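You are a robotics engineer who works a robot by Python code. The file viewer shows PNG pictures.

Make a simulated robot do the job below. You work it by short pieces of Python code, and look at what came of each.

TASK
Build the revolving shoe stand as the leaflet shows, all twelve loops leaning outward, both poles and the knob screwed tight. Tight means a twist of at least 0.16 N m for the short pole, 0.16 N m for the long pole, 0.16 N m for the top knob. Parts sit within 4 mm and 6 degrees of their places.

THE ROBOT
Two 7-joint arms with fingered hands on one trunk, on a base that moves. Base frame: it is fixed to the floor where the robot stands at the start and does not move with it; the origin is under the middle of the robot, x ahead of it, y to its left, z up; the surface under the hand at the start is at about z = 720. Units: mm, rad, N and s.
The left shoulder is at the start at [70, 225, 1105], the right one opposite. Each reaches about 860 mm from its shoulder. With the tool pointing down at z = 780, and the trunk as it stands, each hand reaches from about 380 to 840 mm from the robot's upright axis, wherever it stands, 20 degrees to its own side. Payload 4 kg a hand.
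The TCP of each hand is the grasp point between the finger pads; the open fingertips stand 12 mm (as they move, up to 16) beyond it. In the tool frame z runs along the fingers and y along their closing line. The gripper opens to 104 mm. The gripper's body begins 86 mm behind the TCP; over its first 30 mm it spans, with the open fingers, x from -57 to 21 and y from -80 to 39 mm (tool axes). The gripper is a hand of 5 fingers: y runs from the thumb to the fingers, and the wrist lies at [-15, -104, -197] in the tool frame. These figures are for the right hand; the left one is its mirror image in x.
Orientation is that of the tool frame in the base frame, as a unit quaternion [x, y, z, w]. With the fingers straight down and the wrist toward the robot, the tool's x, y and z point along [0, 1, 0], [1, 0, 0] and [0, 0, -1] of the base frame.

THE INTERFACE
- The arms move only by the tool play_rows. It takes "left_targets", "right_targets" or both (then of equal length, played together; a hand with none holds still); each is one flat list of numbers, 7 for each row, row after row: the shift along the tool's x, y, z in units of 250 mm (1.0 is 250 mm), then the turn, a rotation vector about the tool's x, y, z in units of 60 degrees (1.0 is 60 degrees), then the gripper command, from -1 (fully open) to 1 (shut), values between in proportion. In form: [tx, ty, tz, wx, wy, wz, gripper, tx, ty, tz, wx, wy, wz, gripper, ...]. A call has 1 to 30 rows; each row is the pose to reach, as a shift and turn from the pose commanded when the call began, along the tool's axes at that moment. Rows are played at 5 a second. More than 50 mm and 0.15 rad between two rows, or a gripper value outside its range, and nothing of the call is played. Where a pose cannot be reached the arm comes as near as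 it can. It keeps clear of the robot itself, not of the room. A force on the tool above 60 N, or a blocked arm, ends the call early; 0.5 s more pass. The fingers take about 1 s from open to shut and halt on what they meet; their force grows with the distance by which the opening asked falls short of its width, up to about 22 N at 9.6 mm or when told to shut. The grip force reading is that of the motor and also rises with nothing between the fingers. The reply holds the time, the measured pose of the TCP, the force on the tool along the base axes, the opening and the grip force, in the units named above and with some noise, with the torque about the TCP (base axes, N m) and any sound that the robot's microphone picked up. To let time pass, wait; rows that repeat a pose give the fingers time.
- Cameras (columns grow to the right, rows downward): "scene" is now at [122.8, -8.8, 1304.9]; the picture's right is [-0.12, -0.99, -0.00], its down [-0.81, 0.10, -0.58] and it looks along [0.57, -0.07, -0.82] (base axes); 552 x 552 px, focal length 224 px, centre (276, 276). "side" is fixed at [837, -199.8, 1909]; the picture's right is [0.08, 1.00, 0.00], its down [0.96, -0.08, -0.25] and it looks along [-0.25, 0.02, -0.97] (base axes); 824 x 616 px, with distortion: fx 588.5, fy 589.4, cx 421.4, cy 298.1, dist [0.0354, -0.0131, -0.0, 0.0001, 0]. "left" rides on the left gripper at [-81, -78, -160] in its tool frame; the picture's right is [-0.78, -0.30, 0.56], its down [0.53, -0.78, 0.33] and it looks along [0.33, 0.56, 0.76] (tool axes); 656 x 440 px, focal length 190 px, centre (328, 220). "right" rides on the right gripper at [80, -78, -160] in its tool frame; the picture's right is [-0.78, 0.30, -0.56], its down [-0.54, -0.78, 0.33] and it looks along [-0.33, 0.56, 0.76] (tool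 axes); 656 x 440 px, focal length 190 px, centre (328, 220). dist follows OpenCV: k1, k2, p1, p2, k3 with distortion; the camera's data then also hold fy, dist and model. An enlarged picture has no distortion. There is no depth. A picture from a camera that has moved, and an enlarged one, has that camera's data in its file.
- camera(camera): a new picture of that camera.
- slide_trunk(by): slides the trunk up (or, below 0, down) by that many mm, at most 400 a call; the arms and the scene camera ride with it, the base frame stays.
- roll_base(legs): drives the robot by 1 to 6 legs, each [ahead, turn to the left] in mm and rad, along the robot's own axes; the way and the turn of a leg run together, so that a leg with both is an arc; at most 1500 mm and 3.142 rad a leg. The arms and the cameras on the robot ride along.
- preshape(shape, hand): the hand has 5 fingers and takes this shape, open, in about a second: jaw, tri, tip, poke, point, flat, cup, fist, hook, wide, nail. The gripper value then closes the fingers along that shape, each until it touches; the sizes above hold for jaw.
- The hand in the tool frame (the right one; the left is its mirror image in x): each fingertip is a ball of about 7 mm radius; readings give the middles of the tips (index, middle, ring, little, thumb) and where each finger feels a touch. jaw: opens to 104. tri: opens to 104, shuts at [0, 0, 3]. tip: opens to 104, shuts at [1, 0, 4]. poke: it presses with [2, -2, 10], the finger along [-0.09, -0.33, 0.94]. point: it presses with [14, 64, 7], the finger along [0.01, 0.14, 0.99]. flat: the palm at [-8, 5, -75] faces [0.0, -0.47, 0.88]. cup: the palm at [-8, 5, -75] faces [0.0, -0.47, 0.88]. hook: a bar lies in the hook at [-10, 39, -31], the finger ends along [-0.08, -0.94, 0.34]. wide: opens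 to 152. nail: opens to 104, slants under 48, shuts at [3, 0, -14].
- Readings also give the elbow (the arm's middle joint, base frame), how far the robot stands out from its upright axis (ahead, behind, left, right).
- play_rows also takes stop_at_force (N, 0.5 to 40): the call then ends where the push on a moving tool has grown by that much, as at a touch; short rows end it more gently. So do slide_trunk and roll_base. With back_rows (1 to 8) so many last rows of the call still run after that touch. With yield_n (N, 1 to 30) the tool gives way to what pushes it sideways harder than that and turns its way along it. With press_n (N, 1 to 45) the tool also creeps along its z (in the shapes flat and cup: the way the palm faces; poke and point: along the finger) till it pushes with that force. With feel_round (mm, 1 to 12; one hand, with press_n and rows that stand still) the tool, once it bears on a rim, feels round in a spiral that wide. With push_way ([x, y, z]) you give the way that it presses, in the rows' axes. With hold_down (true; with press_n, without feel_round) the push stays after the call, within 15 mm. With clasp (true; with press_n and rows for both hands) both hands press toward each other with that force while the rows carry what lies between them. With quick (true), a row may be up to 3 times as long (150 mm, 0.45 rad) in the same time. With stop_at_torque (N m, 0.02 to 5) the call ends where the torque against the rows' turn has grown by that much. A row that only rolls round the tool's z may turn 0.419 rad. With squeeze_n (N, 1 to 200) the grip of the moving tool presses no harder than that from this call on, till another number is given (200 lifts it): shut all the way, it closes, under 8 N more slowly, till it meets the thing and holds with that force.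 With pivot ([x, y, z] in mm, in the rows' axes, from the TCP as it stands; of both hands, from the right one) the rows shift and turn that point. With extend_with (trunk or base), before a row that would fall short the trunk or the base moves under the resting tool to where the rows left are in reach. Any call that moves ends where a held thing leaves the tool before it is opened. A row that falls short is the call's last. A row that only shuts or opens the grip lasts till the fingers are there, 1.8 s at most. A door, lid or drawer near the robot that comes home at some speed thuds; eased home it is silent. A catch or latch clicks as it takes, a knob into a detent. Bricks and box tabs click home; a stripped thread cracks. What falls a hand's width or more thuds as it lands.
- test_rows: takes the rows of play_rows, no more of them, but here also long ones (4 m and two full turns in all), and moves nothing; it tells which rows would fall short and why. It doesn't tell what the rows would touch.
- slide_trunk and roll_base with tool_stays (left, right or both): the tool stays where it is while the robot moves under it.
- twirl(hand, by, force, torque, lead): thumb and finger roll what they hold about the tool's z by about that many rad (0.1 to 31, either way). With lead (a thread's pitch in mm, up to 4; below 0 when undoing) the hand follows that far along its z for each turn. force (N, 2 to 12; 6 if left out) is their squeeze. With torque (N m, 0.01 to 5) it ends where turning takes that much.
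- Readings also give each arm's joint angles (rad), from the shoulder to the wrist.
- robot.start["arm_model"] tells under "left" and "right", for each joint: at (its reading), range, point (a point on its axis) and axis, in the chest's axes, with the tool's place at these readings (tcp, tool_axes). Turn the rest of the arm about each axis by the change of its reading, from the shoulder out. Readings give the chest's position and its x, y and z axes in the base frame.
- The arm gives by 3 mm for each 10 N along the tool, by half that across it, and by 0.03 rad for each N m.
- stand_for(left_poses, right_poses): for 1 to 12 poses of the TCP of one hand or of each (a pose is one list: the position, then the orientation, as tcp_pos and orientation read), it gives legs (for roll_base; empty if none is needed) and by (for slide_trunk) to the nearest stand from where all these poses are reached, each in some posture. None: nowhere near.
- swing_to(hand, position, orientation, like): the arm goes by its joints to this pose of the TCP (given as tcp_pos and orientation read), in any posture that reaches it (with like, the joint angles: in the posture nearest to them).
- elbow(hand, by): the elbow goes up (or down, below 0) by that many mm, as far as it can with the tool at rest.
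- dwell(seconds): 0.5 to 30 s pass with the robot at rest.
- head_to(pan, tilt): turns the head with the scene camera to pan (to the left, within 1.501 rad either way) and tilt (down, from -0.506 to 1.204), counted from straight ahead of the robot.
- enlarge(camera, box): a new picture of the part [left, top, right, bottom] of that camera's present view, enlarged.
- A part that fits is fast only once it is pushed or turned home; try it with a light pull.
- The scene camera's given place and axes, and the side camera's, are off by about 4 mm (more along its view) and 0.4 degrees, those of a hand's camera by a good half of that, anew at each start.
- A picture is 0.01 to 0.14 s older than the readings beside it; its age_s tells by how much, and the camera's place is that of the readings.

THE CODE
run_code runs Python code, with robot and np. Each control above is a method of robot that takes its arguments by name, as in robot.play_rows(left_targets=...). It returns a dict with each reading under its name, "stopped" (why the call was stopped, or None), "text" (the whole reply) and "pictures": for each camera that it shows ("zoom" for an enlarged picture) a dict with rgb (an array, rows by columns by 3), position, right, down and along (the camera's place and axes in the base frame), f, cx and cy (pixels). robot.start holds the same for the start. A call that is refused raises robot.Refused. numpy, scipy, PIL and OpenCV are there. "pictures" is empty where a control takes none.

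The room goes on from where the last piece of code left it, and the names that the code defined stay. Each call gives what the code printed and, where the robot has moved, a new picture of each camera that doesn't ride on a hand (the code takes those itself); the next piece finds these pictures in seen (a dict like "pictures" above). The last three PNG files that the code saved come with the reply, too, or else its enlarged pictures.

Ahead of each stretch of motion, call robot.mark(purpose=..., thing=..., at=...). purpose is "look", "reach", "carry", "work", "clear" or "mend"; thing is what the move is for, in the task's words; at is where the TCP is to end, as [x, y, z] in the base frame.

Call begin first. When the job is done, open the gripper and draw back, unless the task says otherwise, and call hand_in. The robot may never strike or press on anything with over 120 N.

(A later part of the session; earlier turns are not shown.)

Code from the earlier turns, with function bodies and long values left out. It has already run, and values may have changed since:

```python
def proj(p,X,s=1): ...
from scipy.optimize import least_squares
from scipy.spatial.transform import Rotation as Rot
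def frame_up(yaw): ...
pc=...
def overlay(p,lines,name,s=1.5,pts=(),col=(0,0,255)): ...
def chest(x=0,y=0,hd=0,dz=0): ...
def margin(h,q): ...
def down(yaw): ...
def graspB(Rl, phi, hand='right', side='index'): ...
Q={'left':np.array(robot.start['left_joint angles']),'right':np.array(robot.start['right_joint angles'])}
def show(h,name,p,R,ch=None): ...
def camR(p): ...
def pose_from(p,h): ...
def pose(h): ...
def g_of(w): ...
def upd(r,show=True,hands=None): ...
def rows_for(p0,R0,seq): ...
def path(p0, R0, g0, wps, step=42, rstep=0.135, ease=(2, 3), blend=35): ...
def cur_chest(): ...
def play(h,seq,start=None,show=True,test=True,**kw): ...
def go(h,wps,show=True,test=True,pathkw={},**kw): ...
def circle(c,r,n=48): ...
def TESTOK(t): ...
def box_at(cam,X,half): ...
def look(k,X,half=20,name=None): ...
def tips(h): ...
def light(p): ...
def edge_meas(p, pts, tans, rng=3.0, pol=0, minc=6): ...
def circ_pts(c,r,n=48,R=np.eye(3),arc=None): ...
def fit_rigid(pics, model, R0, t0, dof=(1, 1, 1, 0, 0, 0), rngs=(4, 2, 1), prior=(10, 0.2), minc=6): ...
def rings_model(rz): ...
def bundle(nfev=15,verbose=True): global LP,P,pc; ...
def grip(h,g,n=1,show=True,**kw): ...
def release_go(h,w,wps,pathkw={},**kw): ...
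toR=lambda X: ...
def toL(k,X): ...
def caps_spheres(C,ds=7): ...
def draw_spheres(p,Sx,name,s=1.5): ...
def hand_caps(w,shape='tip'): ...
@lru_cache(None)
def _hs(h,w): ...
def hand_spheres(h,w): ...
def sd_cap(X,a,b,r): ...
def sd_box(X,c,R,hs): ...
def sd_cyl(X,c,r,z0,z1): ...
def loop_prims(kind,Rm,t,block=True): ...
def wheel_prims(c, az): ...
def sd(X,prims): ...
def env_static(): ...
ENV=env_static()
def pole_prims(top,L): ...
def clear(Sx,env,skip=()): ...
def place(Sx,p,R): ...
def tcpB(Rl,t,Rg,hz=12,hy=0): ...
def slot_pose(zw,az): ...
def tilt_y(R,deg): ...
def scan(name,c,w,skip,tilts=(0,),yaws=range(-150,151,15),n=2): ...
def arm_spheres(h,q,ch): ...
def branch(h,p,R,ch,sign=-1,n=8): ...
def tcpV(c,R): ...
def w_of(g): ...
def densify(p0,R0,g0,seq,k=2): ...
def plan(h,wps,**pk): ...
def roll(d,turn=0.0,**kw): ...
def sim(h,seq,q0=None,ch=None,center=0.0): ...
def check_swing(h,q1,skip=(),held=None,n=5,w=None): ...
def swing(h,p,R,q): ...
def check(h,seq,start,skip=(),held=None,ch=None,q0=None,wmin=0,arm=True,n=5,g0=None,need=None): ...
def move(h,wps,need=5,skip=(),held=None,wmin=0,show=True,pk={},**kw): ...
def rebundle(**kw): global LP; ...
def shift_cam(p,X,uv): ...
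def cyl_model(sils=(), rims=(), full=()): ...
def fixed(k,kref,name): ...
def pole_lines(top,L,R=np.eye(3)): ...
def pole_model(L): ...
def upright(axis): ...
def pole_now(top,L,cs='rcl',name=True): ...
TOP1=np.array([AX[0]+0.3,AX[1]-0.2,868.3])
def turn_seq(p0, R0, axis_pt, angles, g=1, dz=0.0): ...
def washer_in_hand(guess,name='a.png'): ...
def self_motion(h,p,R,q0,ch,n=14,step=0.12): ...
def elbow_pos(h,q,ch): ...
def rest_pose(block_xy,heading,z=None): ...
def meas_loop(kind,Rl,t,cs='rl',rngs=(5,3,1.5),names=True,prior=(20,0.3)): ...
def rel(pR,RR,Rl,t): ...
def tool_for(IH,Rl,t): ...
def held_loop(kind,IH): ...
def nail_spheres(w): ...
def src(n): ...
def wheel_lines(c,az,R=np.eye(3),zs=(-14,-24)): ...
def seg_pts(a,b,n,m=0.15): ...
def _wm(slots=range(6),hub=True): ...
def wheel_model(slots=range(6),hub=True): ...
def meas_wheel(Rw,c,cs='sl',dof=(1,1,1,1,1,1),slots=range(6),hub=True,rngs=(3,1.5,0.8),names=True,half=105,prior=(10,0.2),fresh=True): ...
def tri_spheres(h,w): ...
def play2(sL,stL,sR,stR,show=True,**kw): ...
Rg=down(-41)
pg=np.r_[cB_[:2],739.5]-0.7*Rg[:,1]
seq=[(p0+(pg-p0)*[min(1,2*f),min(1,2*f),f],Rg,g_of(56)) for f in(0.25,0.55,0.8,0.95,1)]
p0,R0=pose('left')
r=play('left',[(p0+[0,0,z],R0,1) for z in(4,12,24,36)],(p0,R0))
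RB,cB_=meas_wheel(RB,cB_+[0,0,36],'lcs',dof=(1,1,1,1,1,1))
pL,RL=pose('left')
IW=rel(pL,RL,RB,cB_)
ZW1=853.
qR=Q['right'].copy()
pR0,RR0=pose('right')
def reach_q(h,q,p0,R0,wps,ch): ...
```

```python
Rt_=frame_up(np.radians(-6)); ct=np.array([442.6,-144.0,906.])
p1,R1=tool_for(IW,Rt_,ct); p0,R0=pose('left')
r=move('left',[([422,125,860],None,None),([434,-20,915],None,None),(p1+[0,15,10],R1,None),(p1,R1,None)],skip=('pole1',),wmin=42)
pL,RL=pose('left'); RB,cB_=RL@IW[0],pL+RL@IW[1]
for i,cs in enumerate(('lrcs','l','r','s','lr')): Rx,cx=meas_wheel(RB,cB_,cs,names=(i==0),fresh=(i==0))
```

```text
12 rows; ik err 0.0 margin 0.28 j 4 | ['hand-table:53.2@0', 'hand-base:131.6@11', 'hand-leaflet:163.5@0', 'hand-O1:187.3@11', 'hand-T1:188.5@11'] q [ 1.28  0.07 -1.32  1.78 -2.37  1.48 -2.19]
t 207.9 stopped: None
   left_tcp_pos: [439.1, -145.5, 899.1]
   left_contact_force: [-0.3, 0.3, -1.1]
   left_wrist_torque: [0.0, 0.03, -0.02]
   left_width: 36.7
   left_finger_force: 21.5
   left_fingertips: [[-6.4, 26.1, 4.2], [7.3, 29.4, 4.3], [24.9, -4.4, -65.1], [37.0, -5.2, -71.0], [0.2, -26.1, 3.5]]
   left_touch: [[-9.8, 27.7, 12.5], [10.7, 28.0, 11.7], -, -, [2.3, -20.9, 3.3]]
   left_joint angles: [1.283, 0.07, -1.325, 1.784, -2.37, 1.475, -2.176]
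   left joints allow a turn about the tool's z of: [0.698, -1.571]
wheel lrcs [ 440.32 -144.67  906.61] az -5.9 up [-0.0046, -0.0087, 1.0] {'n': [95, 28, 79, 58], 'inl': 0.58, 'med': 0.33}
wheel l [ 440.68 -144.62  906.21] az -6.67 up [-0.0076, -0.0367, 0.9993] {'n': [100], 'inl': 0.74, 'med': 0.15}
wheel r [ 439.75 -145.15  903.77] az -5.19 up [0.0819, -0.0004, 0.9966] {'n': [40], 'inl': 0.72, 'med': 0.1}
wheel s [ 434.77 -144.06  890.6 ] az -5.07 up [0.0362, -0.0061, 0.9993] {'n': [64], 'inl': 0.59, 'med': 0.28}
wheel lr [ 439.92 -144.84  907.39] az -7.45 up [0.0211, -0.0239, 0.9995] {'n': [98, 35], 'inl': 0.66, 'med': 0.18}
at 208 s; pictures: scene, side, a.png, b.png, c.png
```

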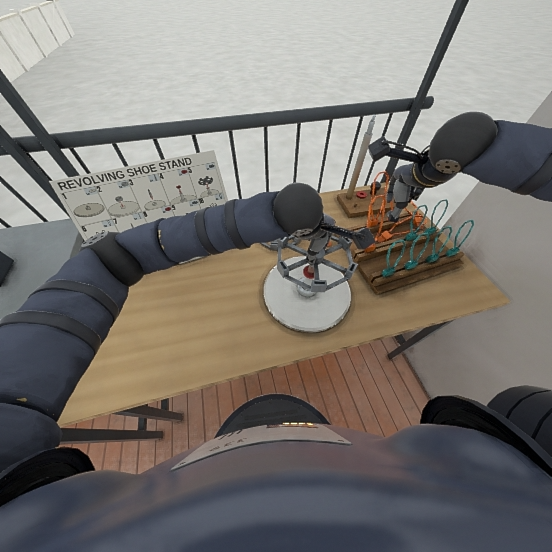

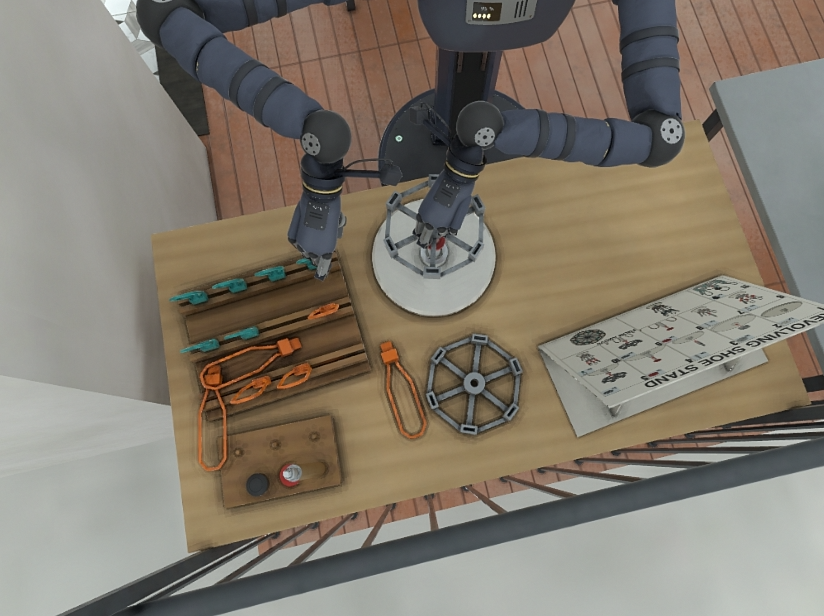

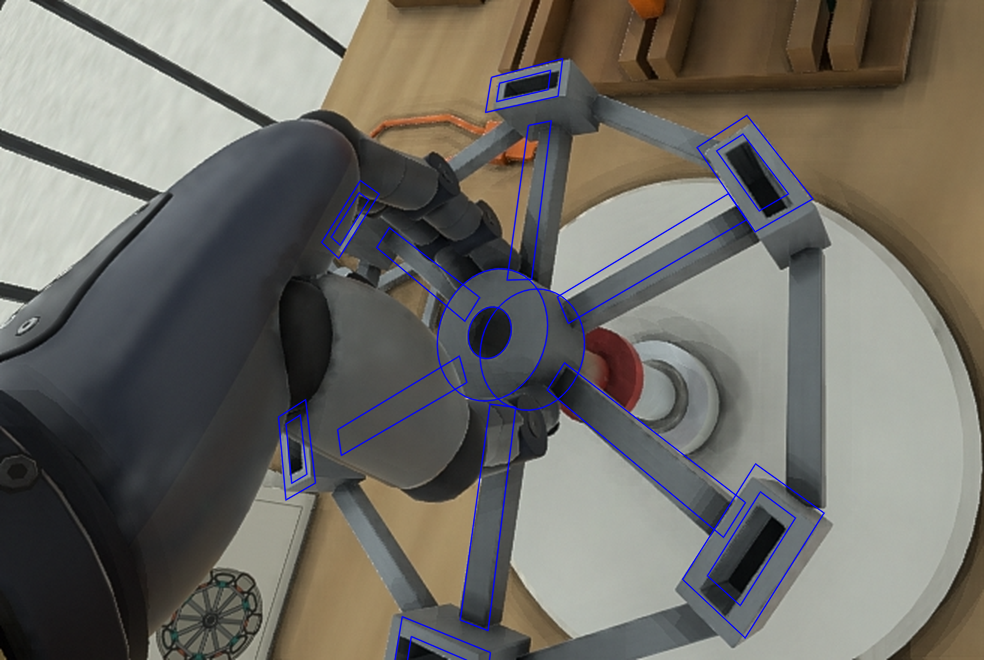

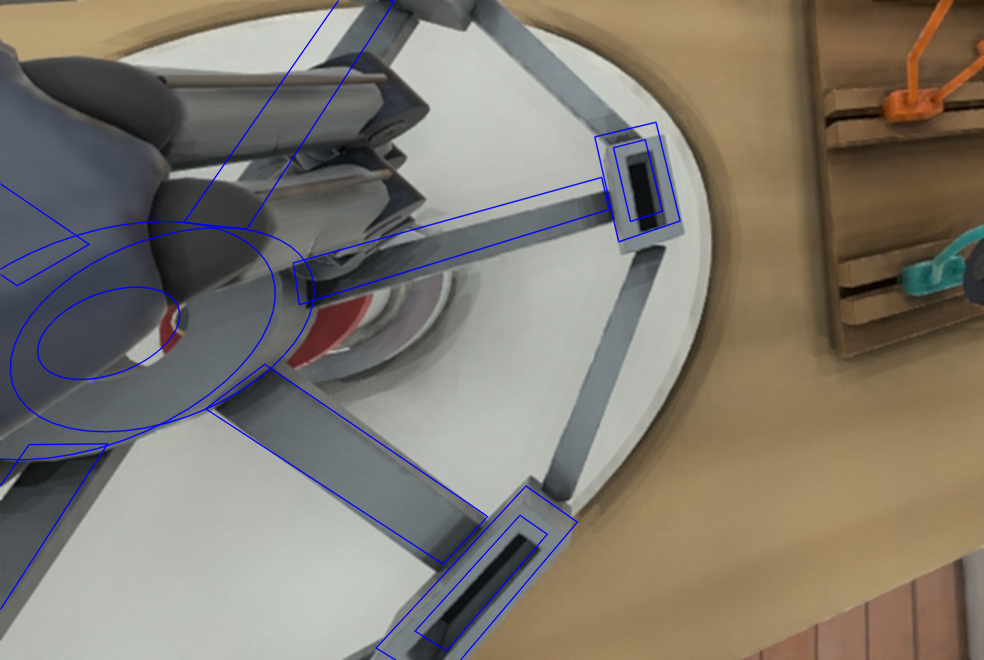

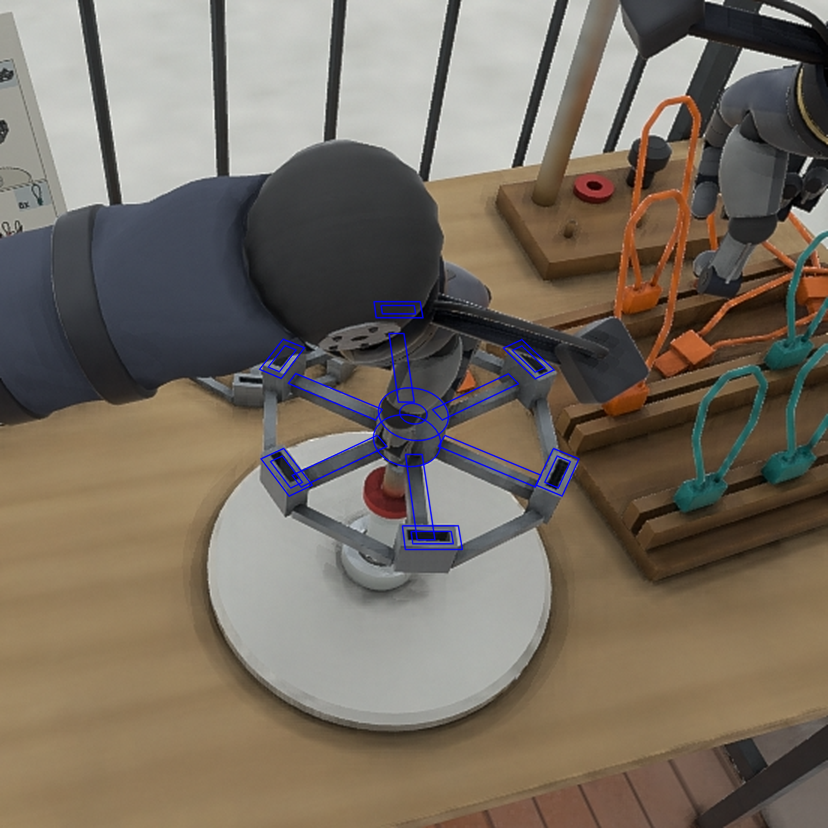

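```python
Rx,cx=meas_wheel(RB,cB_,'lrcs',names=False,fresh=False)
def sock(Rx,cx,az): 
    best=max(range(6),key=lambda i:(Rx@frame_up(np.radians(60*i))[:,1])@[np.cos(np.radians(az)),np.sin(np.radians(az)),0]); Rs=Rx@frame_up(np.radians(60*best)); return Rs,cx+90*Rs[:,1]
look('l_a',[sock(Rx,cx,174)[1]-[0,0,8]],24,'a.png'); look('l_b',[sock(Rx,cx,-126)[1]-[0,0,8]],24,'b.png'); look('r_a',[sock(Rx,cx,-66)[1]-[0,0,8]],24,'c.png');
```

```text
wheel lrcs [ 440.32 -144.67  906.61] az -5.9 up [-0.0046, -0.0087, 1.0] {'n': [95, 28, 79, 58], 'inl': 0.58, 'med': 0.33}
at 208 s; pictures: a.png, b.png, c.png
```

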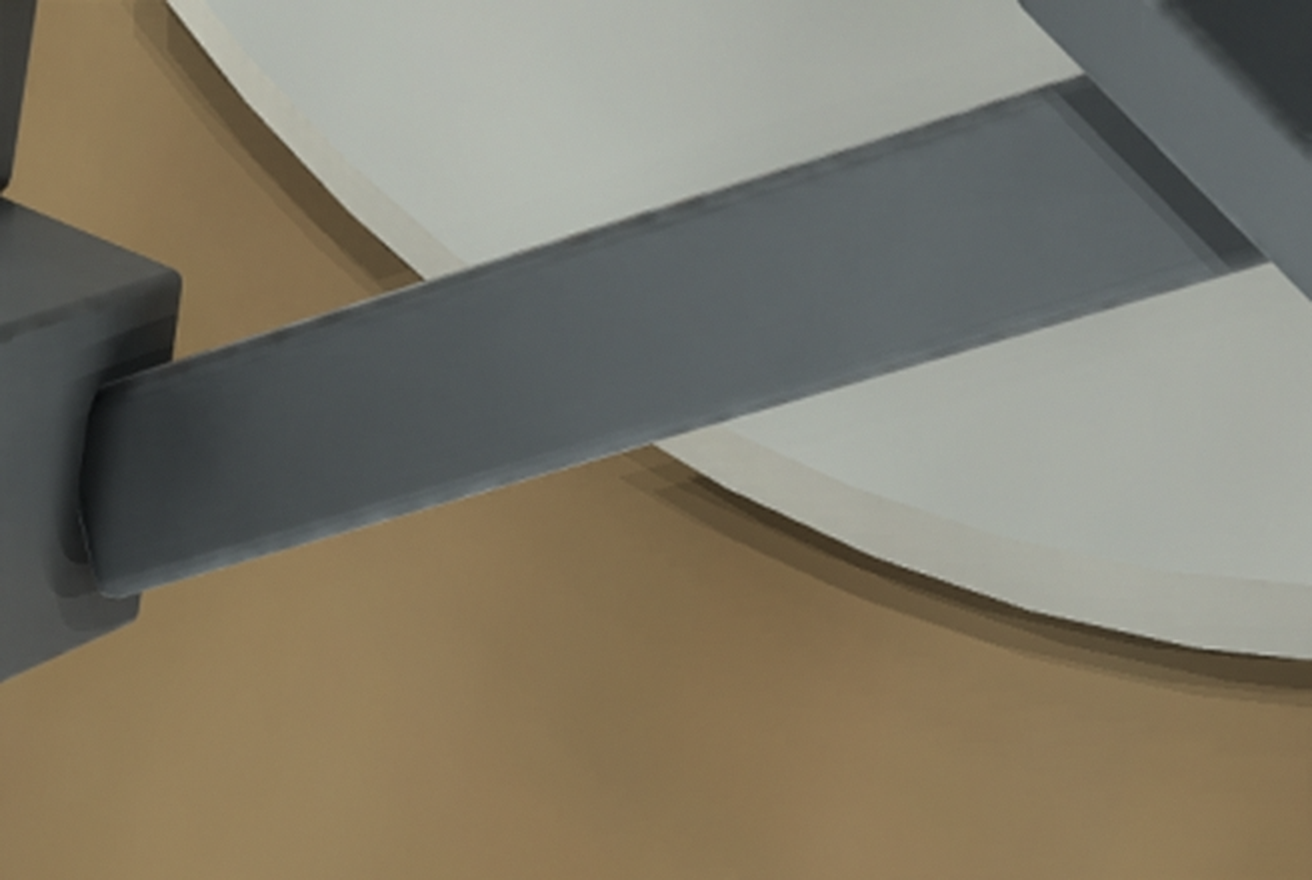

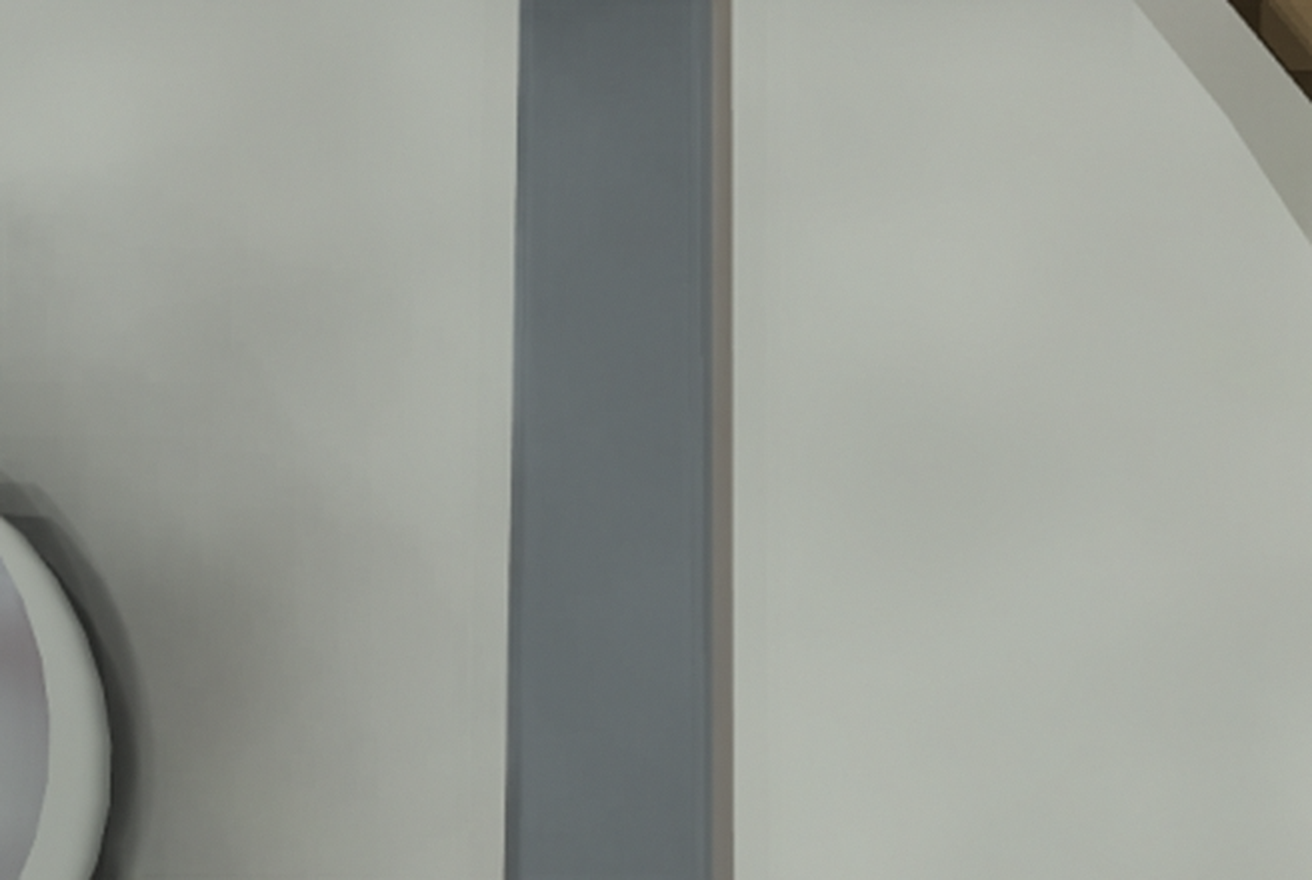

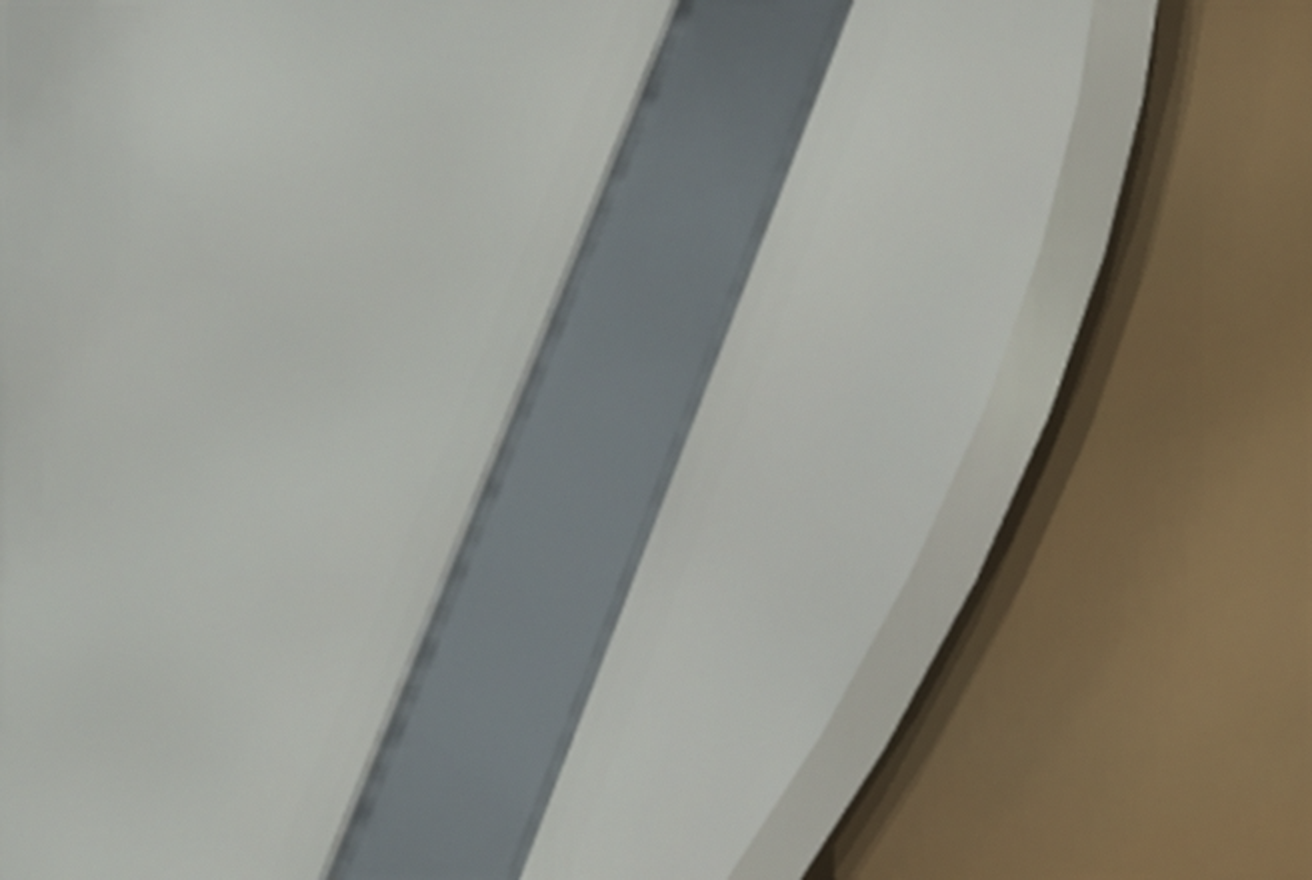

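```python
def _wm(slots=range(6),hub=True):
    A=[];B=[]
    if hub:
        for r_ in(21,8.2):
            x,y=circ_pts(np.array([0,0,-1.]),r_,28); A.append(x);B.append(y)
    for i in slots:
        Rm=frame_up(np.radians(90+60*i))
        for hx,hy in((15.4,7.7),(11,4)):
            q=[Rm@np.array(v) for v in([hx,90-hy,0],[hx,90+hy,0],[-hx,90+hy,0],[-hx,90-hy,0])]
            for j in range(4):
                x,y=seg_pts(q[j],q[(j+1)%4],5 if j%2 else 3,0.15 if j%2 else 0.25); A.append(x);B.append(y)
    return np.concatenate(A),np.concatenate(B)
def sock(Rx,cx,az): 
    best=max(range(6),key=lambda i:(Rx@frame_up(np.radians(90+60*i))[:,1])@[np.cos(np.radians(az)),np.sin(np.radians(az)),0]); Rs=Rx@frame_up(np.radians(90+60*best)); return Rs,cx+90*Rs[:,1]
for i,cs in enumerate(('l','r','s','c','lr','lrcs')): Rx,cx=meas_wheel(RB,cB_,cs,names=False,fresh=False)
def sock_lines(Rs,t):
    L=[]
    for hx,hy,z in((15.4,7.7,0),(11,4,0),(15.4,7.7,-26)):
        q=[t+Rs@np.array(v) for v in([hx,-hy,z],[hx,hy,z],[-hx,hy,z],[-hx,-hy,z])]; L+=[(q[j],q[(j+1)%4]) for j in range(4)]
    return L
Rl_,cl_=meas_wheel(RB,cB_,'l',names=False,fresh=False)
for kk,az,nm in(('l_a',-126,'a.png'),('l_b',-66,'b.png'),('r_a',-126,'c.png')):
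    Rs,ts=sock(Rl_,cl_,az); look(kk,[ts-[0,0,8]],22); overlay(pc[kk],sock_lines(Rs,ts),nm,2)
```

```text
wheel l [ 439.66 -144.73  907.72] az -7.63 up [0.0053, -0.0181, 0.9998] {'n': [185], 'inl': 0.74, 'med': 0.19}
wheel r [ 439.85 -145.62  905.24] az -5.16 up [-0.0259, 0.036, 0.999] {'n': [65], 'inl': 0.72, 'med': 0.22}
wheel s [ 443.66 -145.6   913.66] az -7.74 up [-0.0001, -0.01, 1.0] {'n': [177], 'inl': 0.62, 'med': 0.28}
wheel c [ 439.38 -144.64  908.54] az -7.75 up [0.006, -0.0116, 0.9999] {'n': [159], 'inl': 0.63, 'med': 0.24}
wheel lr [ 439.66 -144.85  907.74] az -5.05 up [0.003, -0.0153, 0.9999] {'n': [164, 47], 'inl': 0.66, 'med': 0.23}
wheel lrcs [ 440.62 -145.09  906.83] az -7.74 up [0.0056, -0.0154, 0.9999] {'n': [178, 52, 154, 183], 'inl': 0.54, 'med': 0.35}
wheel l [ 439.66 -144.73  907.72] az -7.63 up [0.0053, -0.0181, 0.9998] {'n': [185], 'inl': 0.74, 'med': 0.19}
at 208 s; pictures: a.png, b.png, c.png
```

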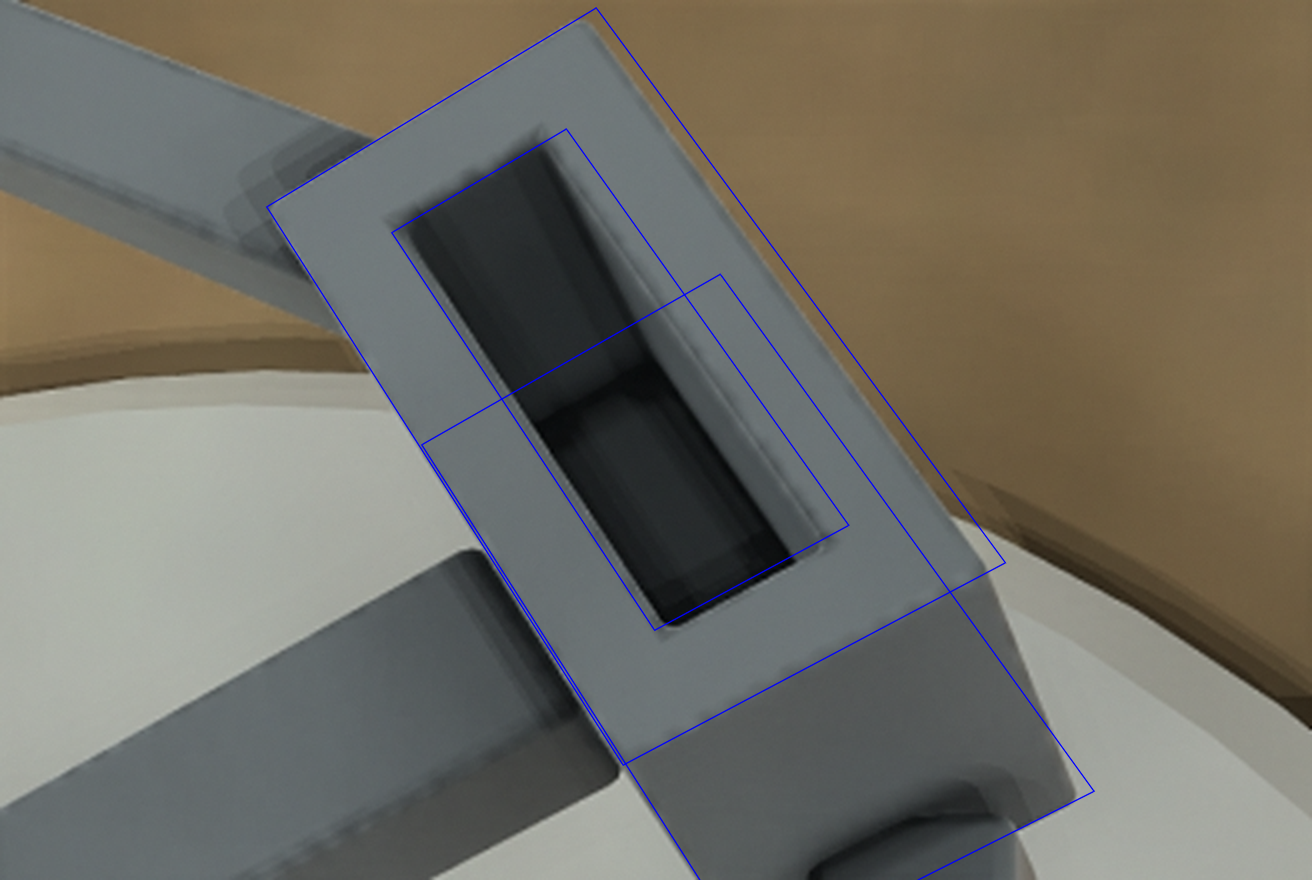

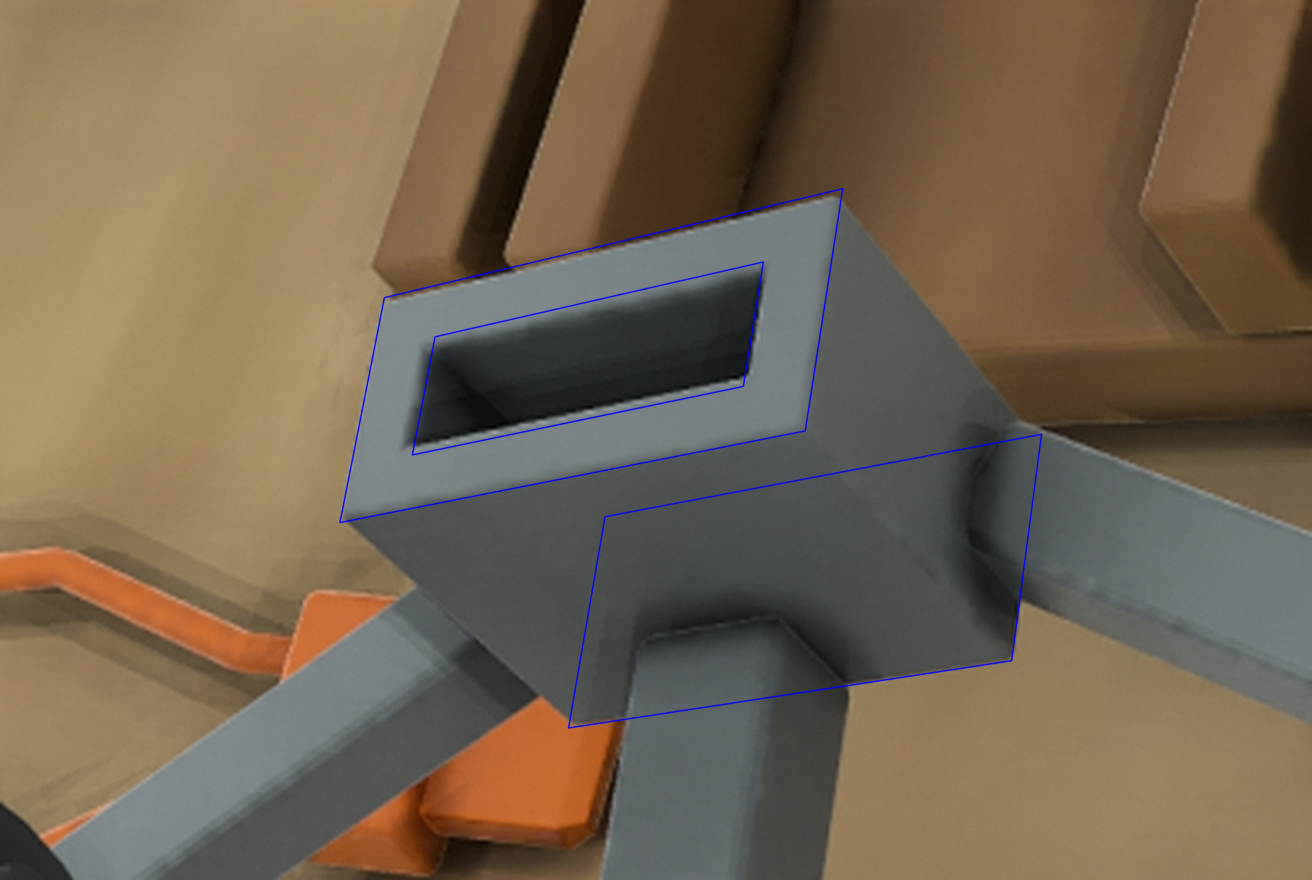

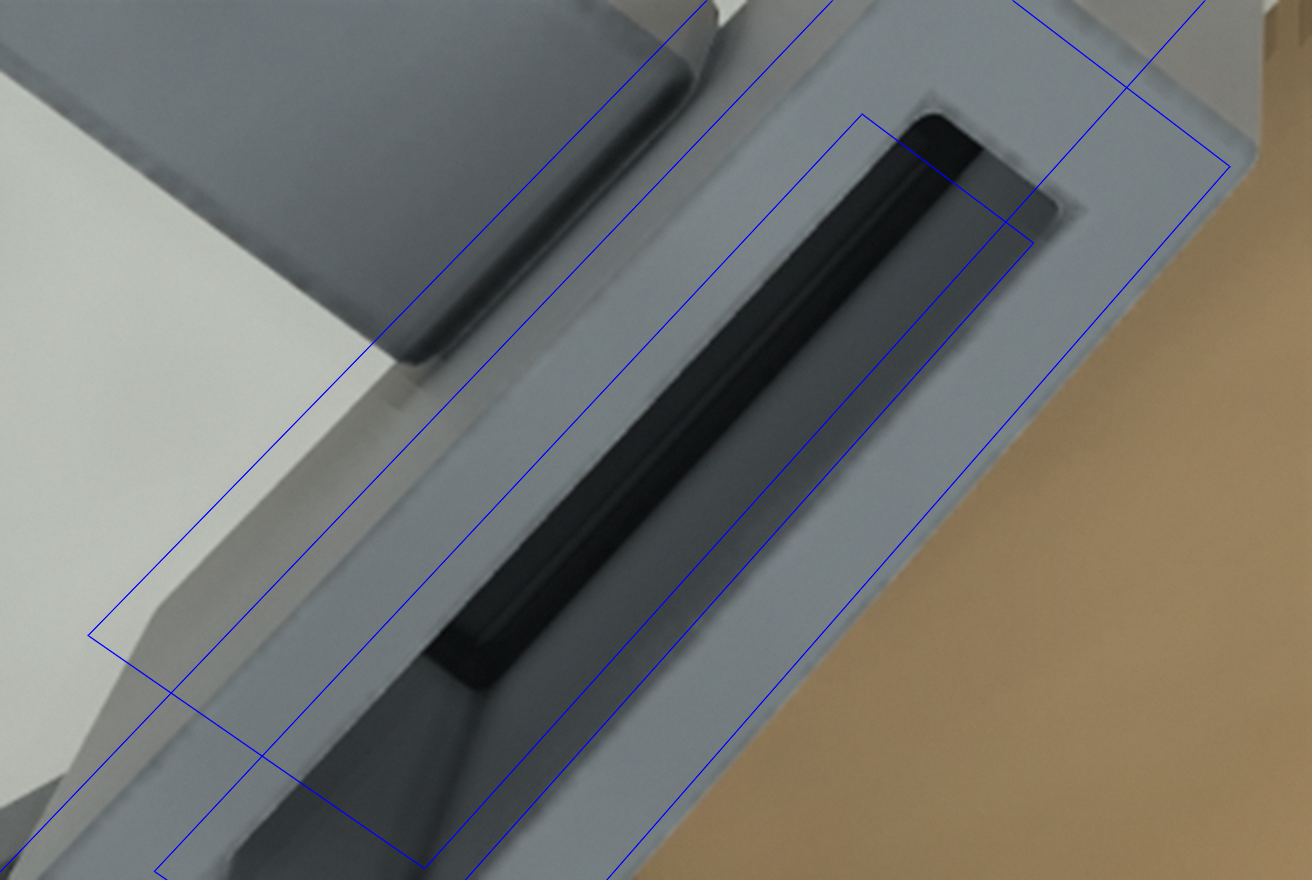

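```python
WD=dict(hx=15.2,hy=7.3,sx=11.2,sy=3.5,hz=-1.,hr=21.,ho=8.2)
def _wm(slots=range(6),hub=True,D=None):
    D=D or WD; A=[];B=[]
    if hub:
        for r_ in(D['hr'],D['ho']):
            x,y=circ_pts(np.array([0,0,D['hz']]),r_,28); A.append(x);B.append(y)
    for i in slots:
        Rm=frame_up(np.radians(90+60*i))
        for hx,hy in((D['hx'],D['hy']),(D['sx'],D['sy'])):
            q=[Rm@np.array(v) for v in([hx,90-hy,0],[hx,90+hy,0],[-hx,90+hy,0],[-hx,90-hy,0])]
            for j in range(4):
                x,y=seg_pts(q[j],q[(j+1)%4],6 if j%2 else 4,0.15 if j%2 else 0.25); A.append(x);B.append(y)
    return np.concatenate(A),np.concatenate(B)
F=[]
for az in(174,-126,-66):
    Rs,ts=sock(Rl_,cl_,az); F.append(look(f'l_s{az}',[ts],24))
F.append(look('l_h',[cl_],26))
keys=list(WD); x=np.r_[np.zeros(6),[WD[k] for k in keys]]; x00=x.copy()
def un(x): return Rot.from_rotvec(x[3:6]).as_matrix()@Rl_,cl_+x[:3],dict(zip(keys,x[6:]))
for rng in(1.5,1,0.7):
    R_,t_,D=un(x); L,Tn=_wm(D=D); M=[]
    for p in F:
        m=edge_meas(p,L@R_.T+t_,Tn@R_.T,rng,minc=4)
        if m: M.append((p,np.array([a[0] for a in m]),np.array([a[1] for a in m]),np.array([a[2] for a in m]),np.array([a[3] for a in m])))
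    def f(x):
        R_,t_,D=un(x); L,_=_wm(D=D); return np.concatenate([((proj(p,L[i]@R_.T+t_)-uv)*nv).sum(1)/ppm/0.15 for p,i,uv,nv,ppm in M]+[(x-x00)/np.r_[[5]*3,[.1]*3,[1]*7]])
    s=least_squares(f,x,loss='cauchy',x_scale=np.r_[1,1,1,.01,.01,.01,np.ones(7)]); x=s.x
R_,t_,D=un(x); print(t_,R_[:,2].round(4).tolist(),{k:round(v,2) for k,v in D.items()},np.median(np.abs(s.fun[:-13]))*.15,[len(m[1]) for m in M])
overlay(F[3],[(t_+R_@a,t_+R_@b) for a,b in circle(np.array([0,0,D['hz']]),D['hr'])+circle(np.array([0,0,D['hz']]),D['ho'])],'a.png',2)
look('l_p',[TOP1-[0,0,60]],45,'b.png'); look('c_p',[TOP1-[0,0,20]],45,'c.png');
```

```text
[ 440.1  -144.7   907.33] [0.004, -0.0171, 0.9998] {'hx': np.float64(15.46), 'hy': np.float64(7.48), 'sx': np.float64(11.34), 'sy': np.float64(3.31), 'hz': np.float64(-1.32), 'hr': np.float64(20.89), 'ho': np.float64(8.33)} 0.028320165520678543 [39, 40, 40, 51]
at 208 s; pictures: a.png, b.png, c.png
```

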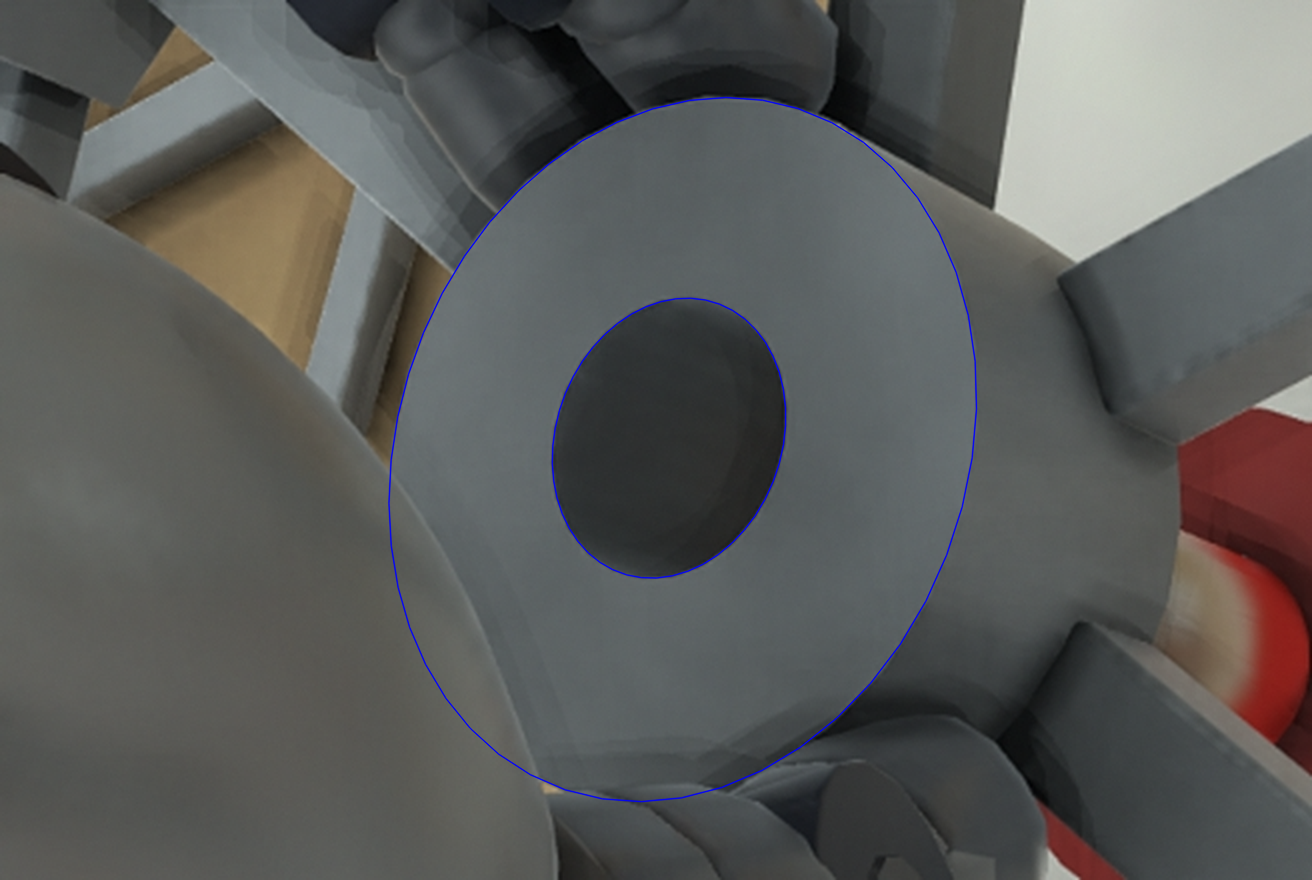

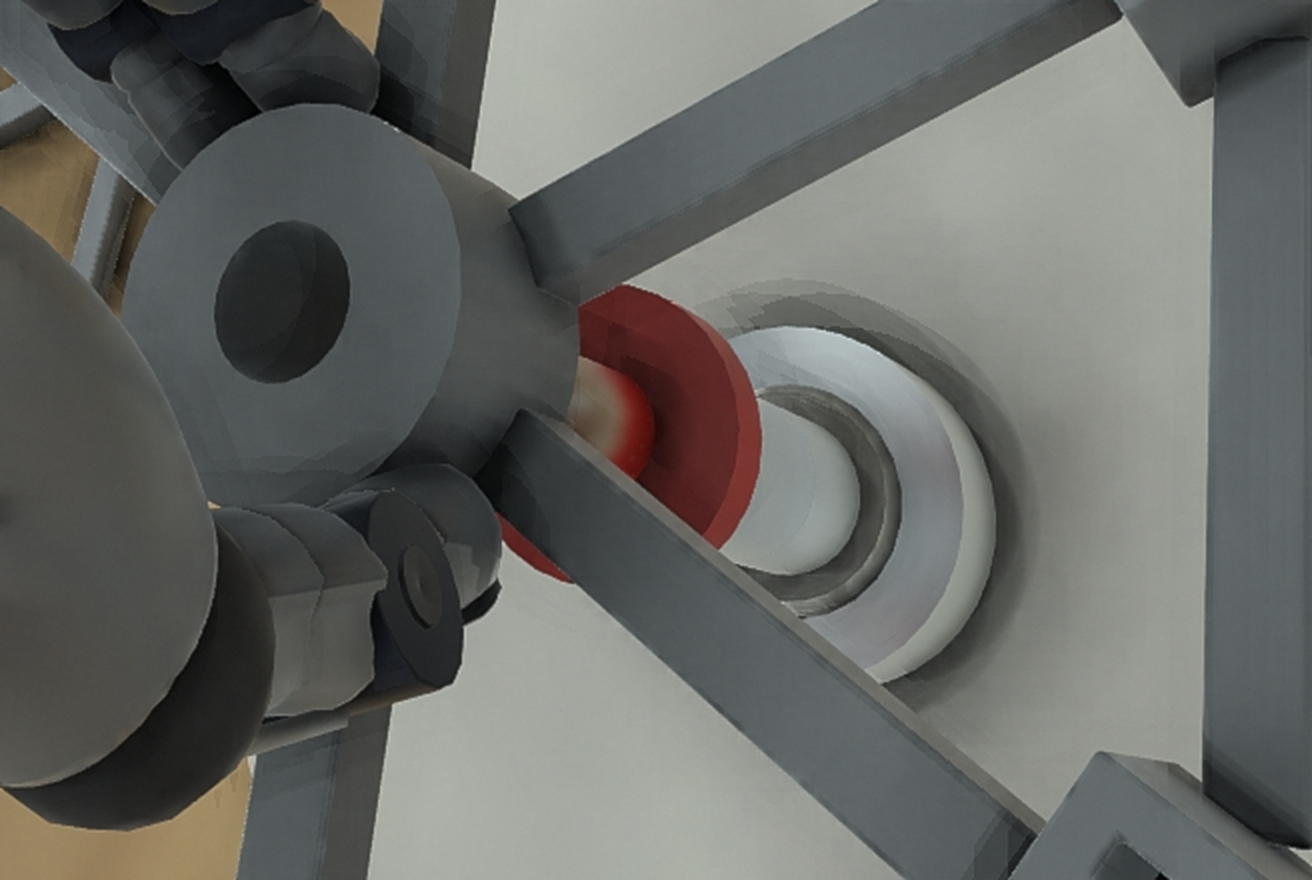

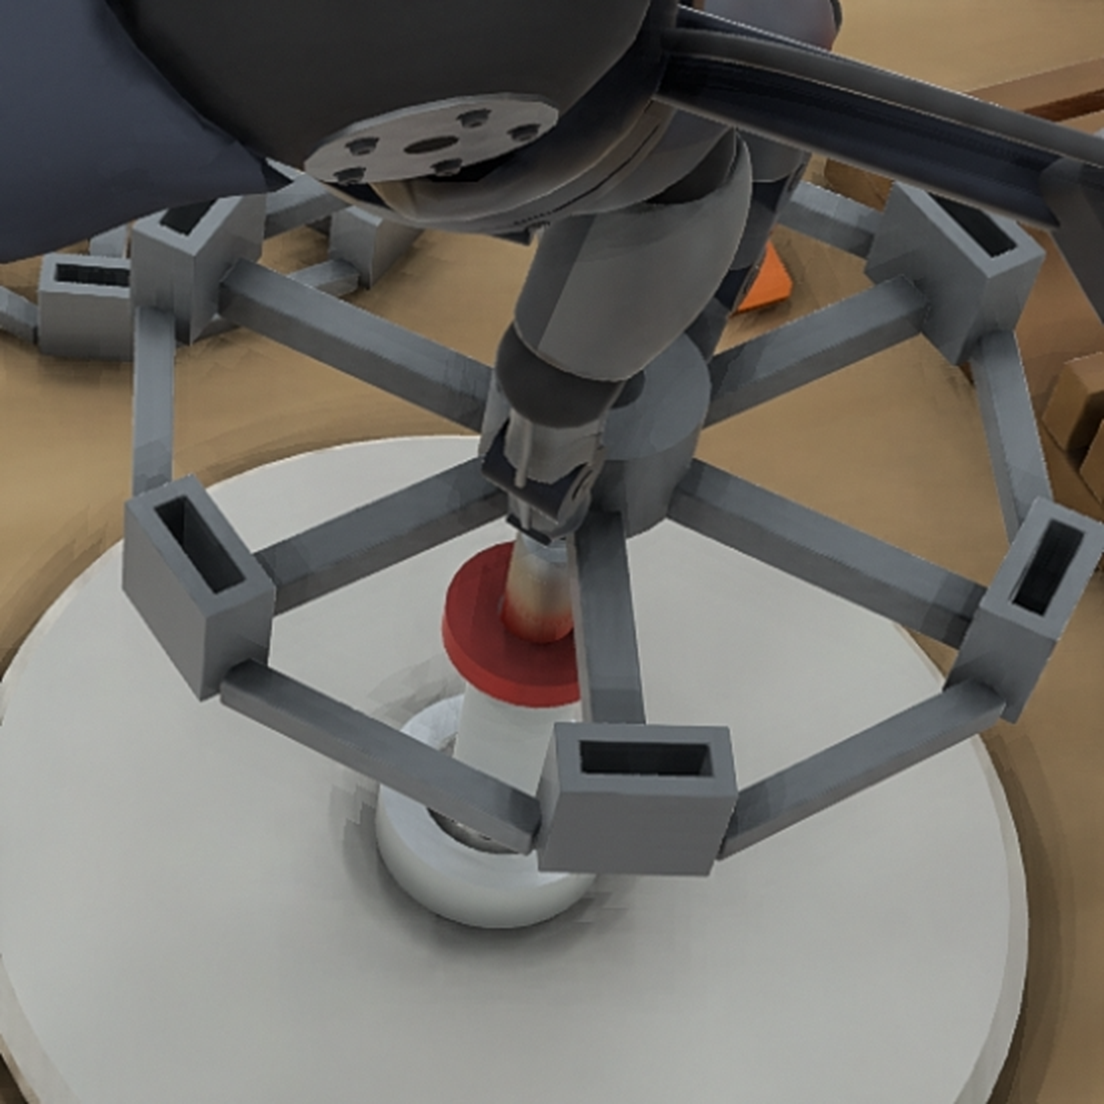

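```python
WD.update({k:float(v) for k,v in D.items()}); Rw_l,cw_l=R_,t_
def wheel_lines(c,az,R=np.eye(3)):
    L=circle(np.array([0,0,WD['hz']]),WD['hr'])+circle(np.array([0,0,WD['hz']]),WD['ho'])
    for i in range(6):
        Rm=frame_up(np.radians(az+60*i))
        for hx,hy in((WD['hx'],WD['hy']),(WD['sx'],WD['sy'])):
            q=[Rm@np.array(v) for v in([hx,90-hy,0],[hx,90+hy,0],[-hx,90+hy,0],[-hx,90-hy,0])]; L+=[(q[j],q[(j+1)%4]) for j in range(4)]
    return [(c+R@a,c+R@b) for a,b in L]
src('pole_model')
standm=cyl_model(sils=[(7.6,-41,-18),(12.4,-108,-62)],rims=[(20,-42),(20,-51),(7.6,-42),(12.4,-110.5)])
for ks in(['l_p'],['c_p'],['l_p','c_p']):
    for dof in((1,1,0,0,0,0),(1,1,1,0,0,0)):
        R_,t_,info=fit_rigid([pc[k] for k in ks],standm,np.eye(3),TOP1+[0,0,1],dof=dof,rngs=(3,1.5,.8)); print(ks,t_,info)
for cs in('c','s','cs','lcs'): meas_wheel(Rw_l,cw_l,cs,names=False,fresh=False,rngs=(2,1,.7))
print('hub bottom',cw_l+Rw_l@[0,0,-26])
```

```text
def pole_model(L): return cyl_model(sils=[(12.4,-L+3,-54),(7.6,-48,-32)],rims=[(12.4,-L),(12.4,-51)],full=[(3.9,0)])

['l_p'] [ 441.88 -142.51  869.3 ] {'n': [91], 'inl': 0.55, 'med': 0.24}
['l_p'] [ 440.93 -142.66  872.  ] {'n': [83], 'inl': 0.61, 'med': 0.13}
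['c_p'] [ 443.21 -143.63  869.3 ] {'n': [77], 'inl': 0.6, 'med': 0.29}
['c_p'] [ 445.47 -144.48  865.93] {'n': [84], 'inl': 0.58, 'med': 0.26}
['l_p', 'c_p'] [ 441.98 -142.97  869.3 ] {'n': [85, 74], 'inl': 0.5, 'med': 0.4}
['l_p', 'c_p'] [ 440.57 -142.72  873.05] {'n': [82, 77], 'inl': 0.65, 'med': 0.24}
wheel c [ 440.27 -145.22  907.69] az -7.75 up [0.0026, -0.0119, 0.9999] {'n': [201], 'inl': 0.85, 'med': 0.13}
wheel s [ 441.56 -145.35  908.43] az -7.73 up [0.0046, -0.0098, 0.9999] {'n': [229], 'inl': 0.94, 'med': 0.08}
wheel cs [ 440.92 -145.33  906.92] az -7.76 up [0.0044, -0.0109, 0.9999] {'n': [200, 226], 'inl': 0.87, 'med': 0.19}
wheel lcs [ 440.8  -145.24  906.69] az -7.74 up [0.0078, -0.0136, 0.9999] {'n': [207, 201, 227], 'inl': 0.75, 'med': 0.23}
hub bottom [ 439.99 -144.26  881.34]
at 208 s; pictures: none, as the robot has not moved
```

```python
p0,R0=pose('left'); up=np.array([0.004,-0.013,1]); up/=np.linalg.norm(up); dR=Rot.from_rotvec(np.cross(up,[0,0,1])).as_matrix()
hb=cw_l+Rw_l@[0,0,-26]; p1=hb+dR@(p0-hb)+[2.3,1.6,0]; R1=dR@R0
seq=[(p1+[0,0,-z],R1,1) for z in(3,8,13,18,23,26,29,32,36,41,46,51,55,58)]
r=play('left',seq,(p0,R0),stop_at_force=3)
pL,RL=pose('left'); print('went',pL-p0); Rw_l,cw_l=meas_wheel(RL@R0.T@Rw_l,pL+RL@R0.T@(cw_l-p0),'lc',rngs=(2,1,.7))
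```

```text
t 210.1 stopped: stopped in row 9 (left hand): the force on the tool changed by as much as was asked; the commanded pose now lies on the row's line, as far along as the tool got
   left_tcp_pos: [444.4, -143.8, 874.1]
   left_contact_force: [0.1, 0.0, -1.4]
   left_wrist_torque: [-0.01, -0.03, 0.0]
   left_width: 35.5
   left_finger_force: 21.9
   left_fingertips: [[-5.5, 25.8, 4.2], [6.5, 29.7, 4.6], [24.9, -4.4, -65.1], [37.0, -5.2, -71.0], [0.2, -23.9, 1.4]]
   left_touch: [[-9.5, 27.9, 12.0], [9.7, 27.4, 12.0], -, -, [1.4, -19.8, 3.3]]
   left_joint angles: [1.244, 0.093, -1.365, 1.775, -2.41, 1.415, -2.173]
   left joints allow a turn about the tool's z of: [0.698, -1.571]
   stopped in row 9 (left hand): the force on the tool changed by as much as was asked; the commanded pose now lies on the row's line, as far along as the tool got
went [  3.99   2.4  -27.41]
wheel lc [ 445.64 -142.91  880.35] az -7.97 up [0.0439, -0.0179, 0.9989] {'n': [224, 155], 'inl': 0.75, 'med': 0.2}
at 210 s; pictures: scene, side, a.png, b.png
```

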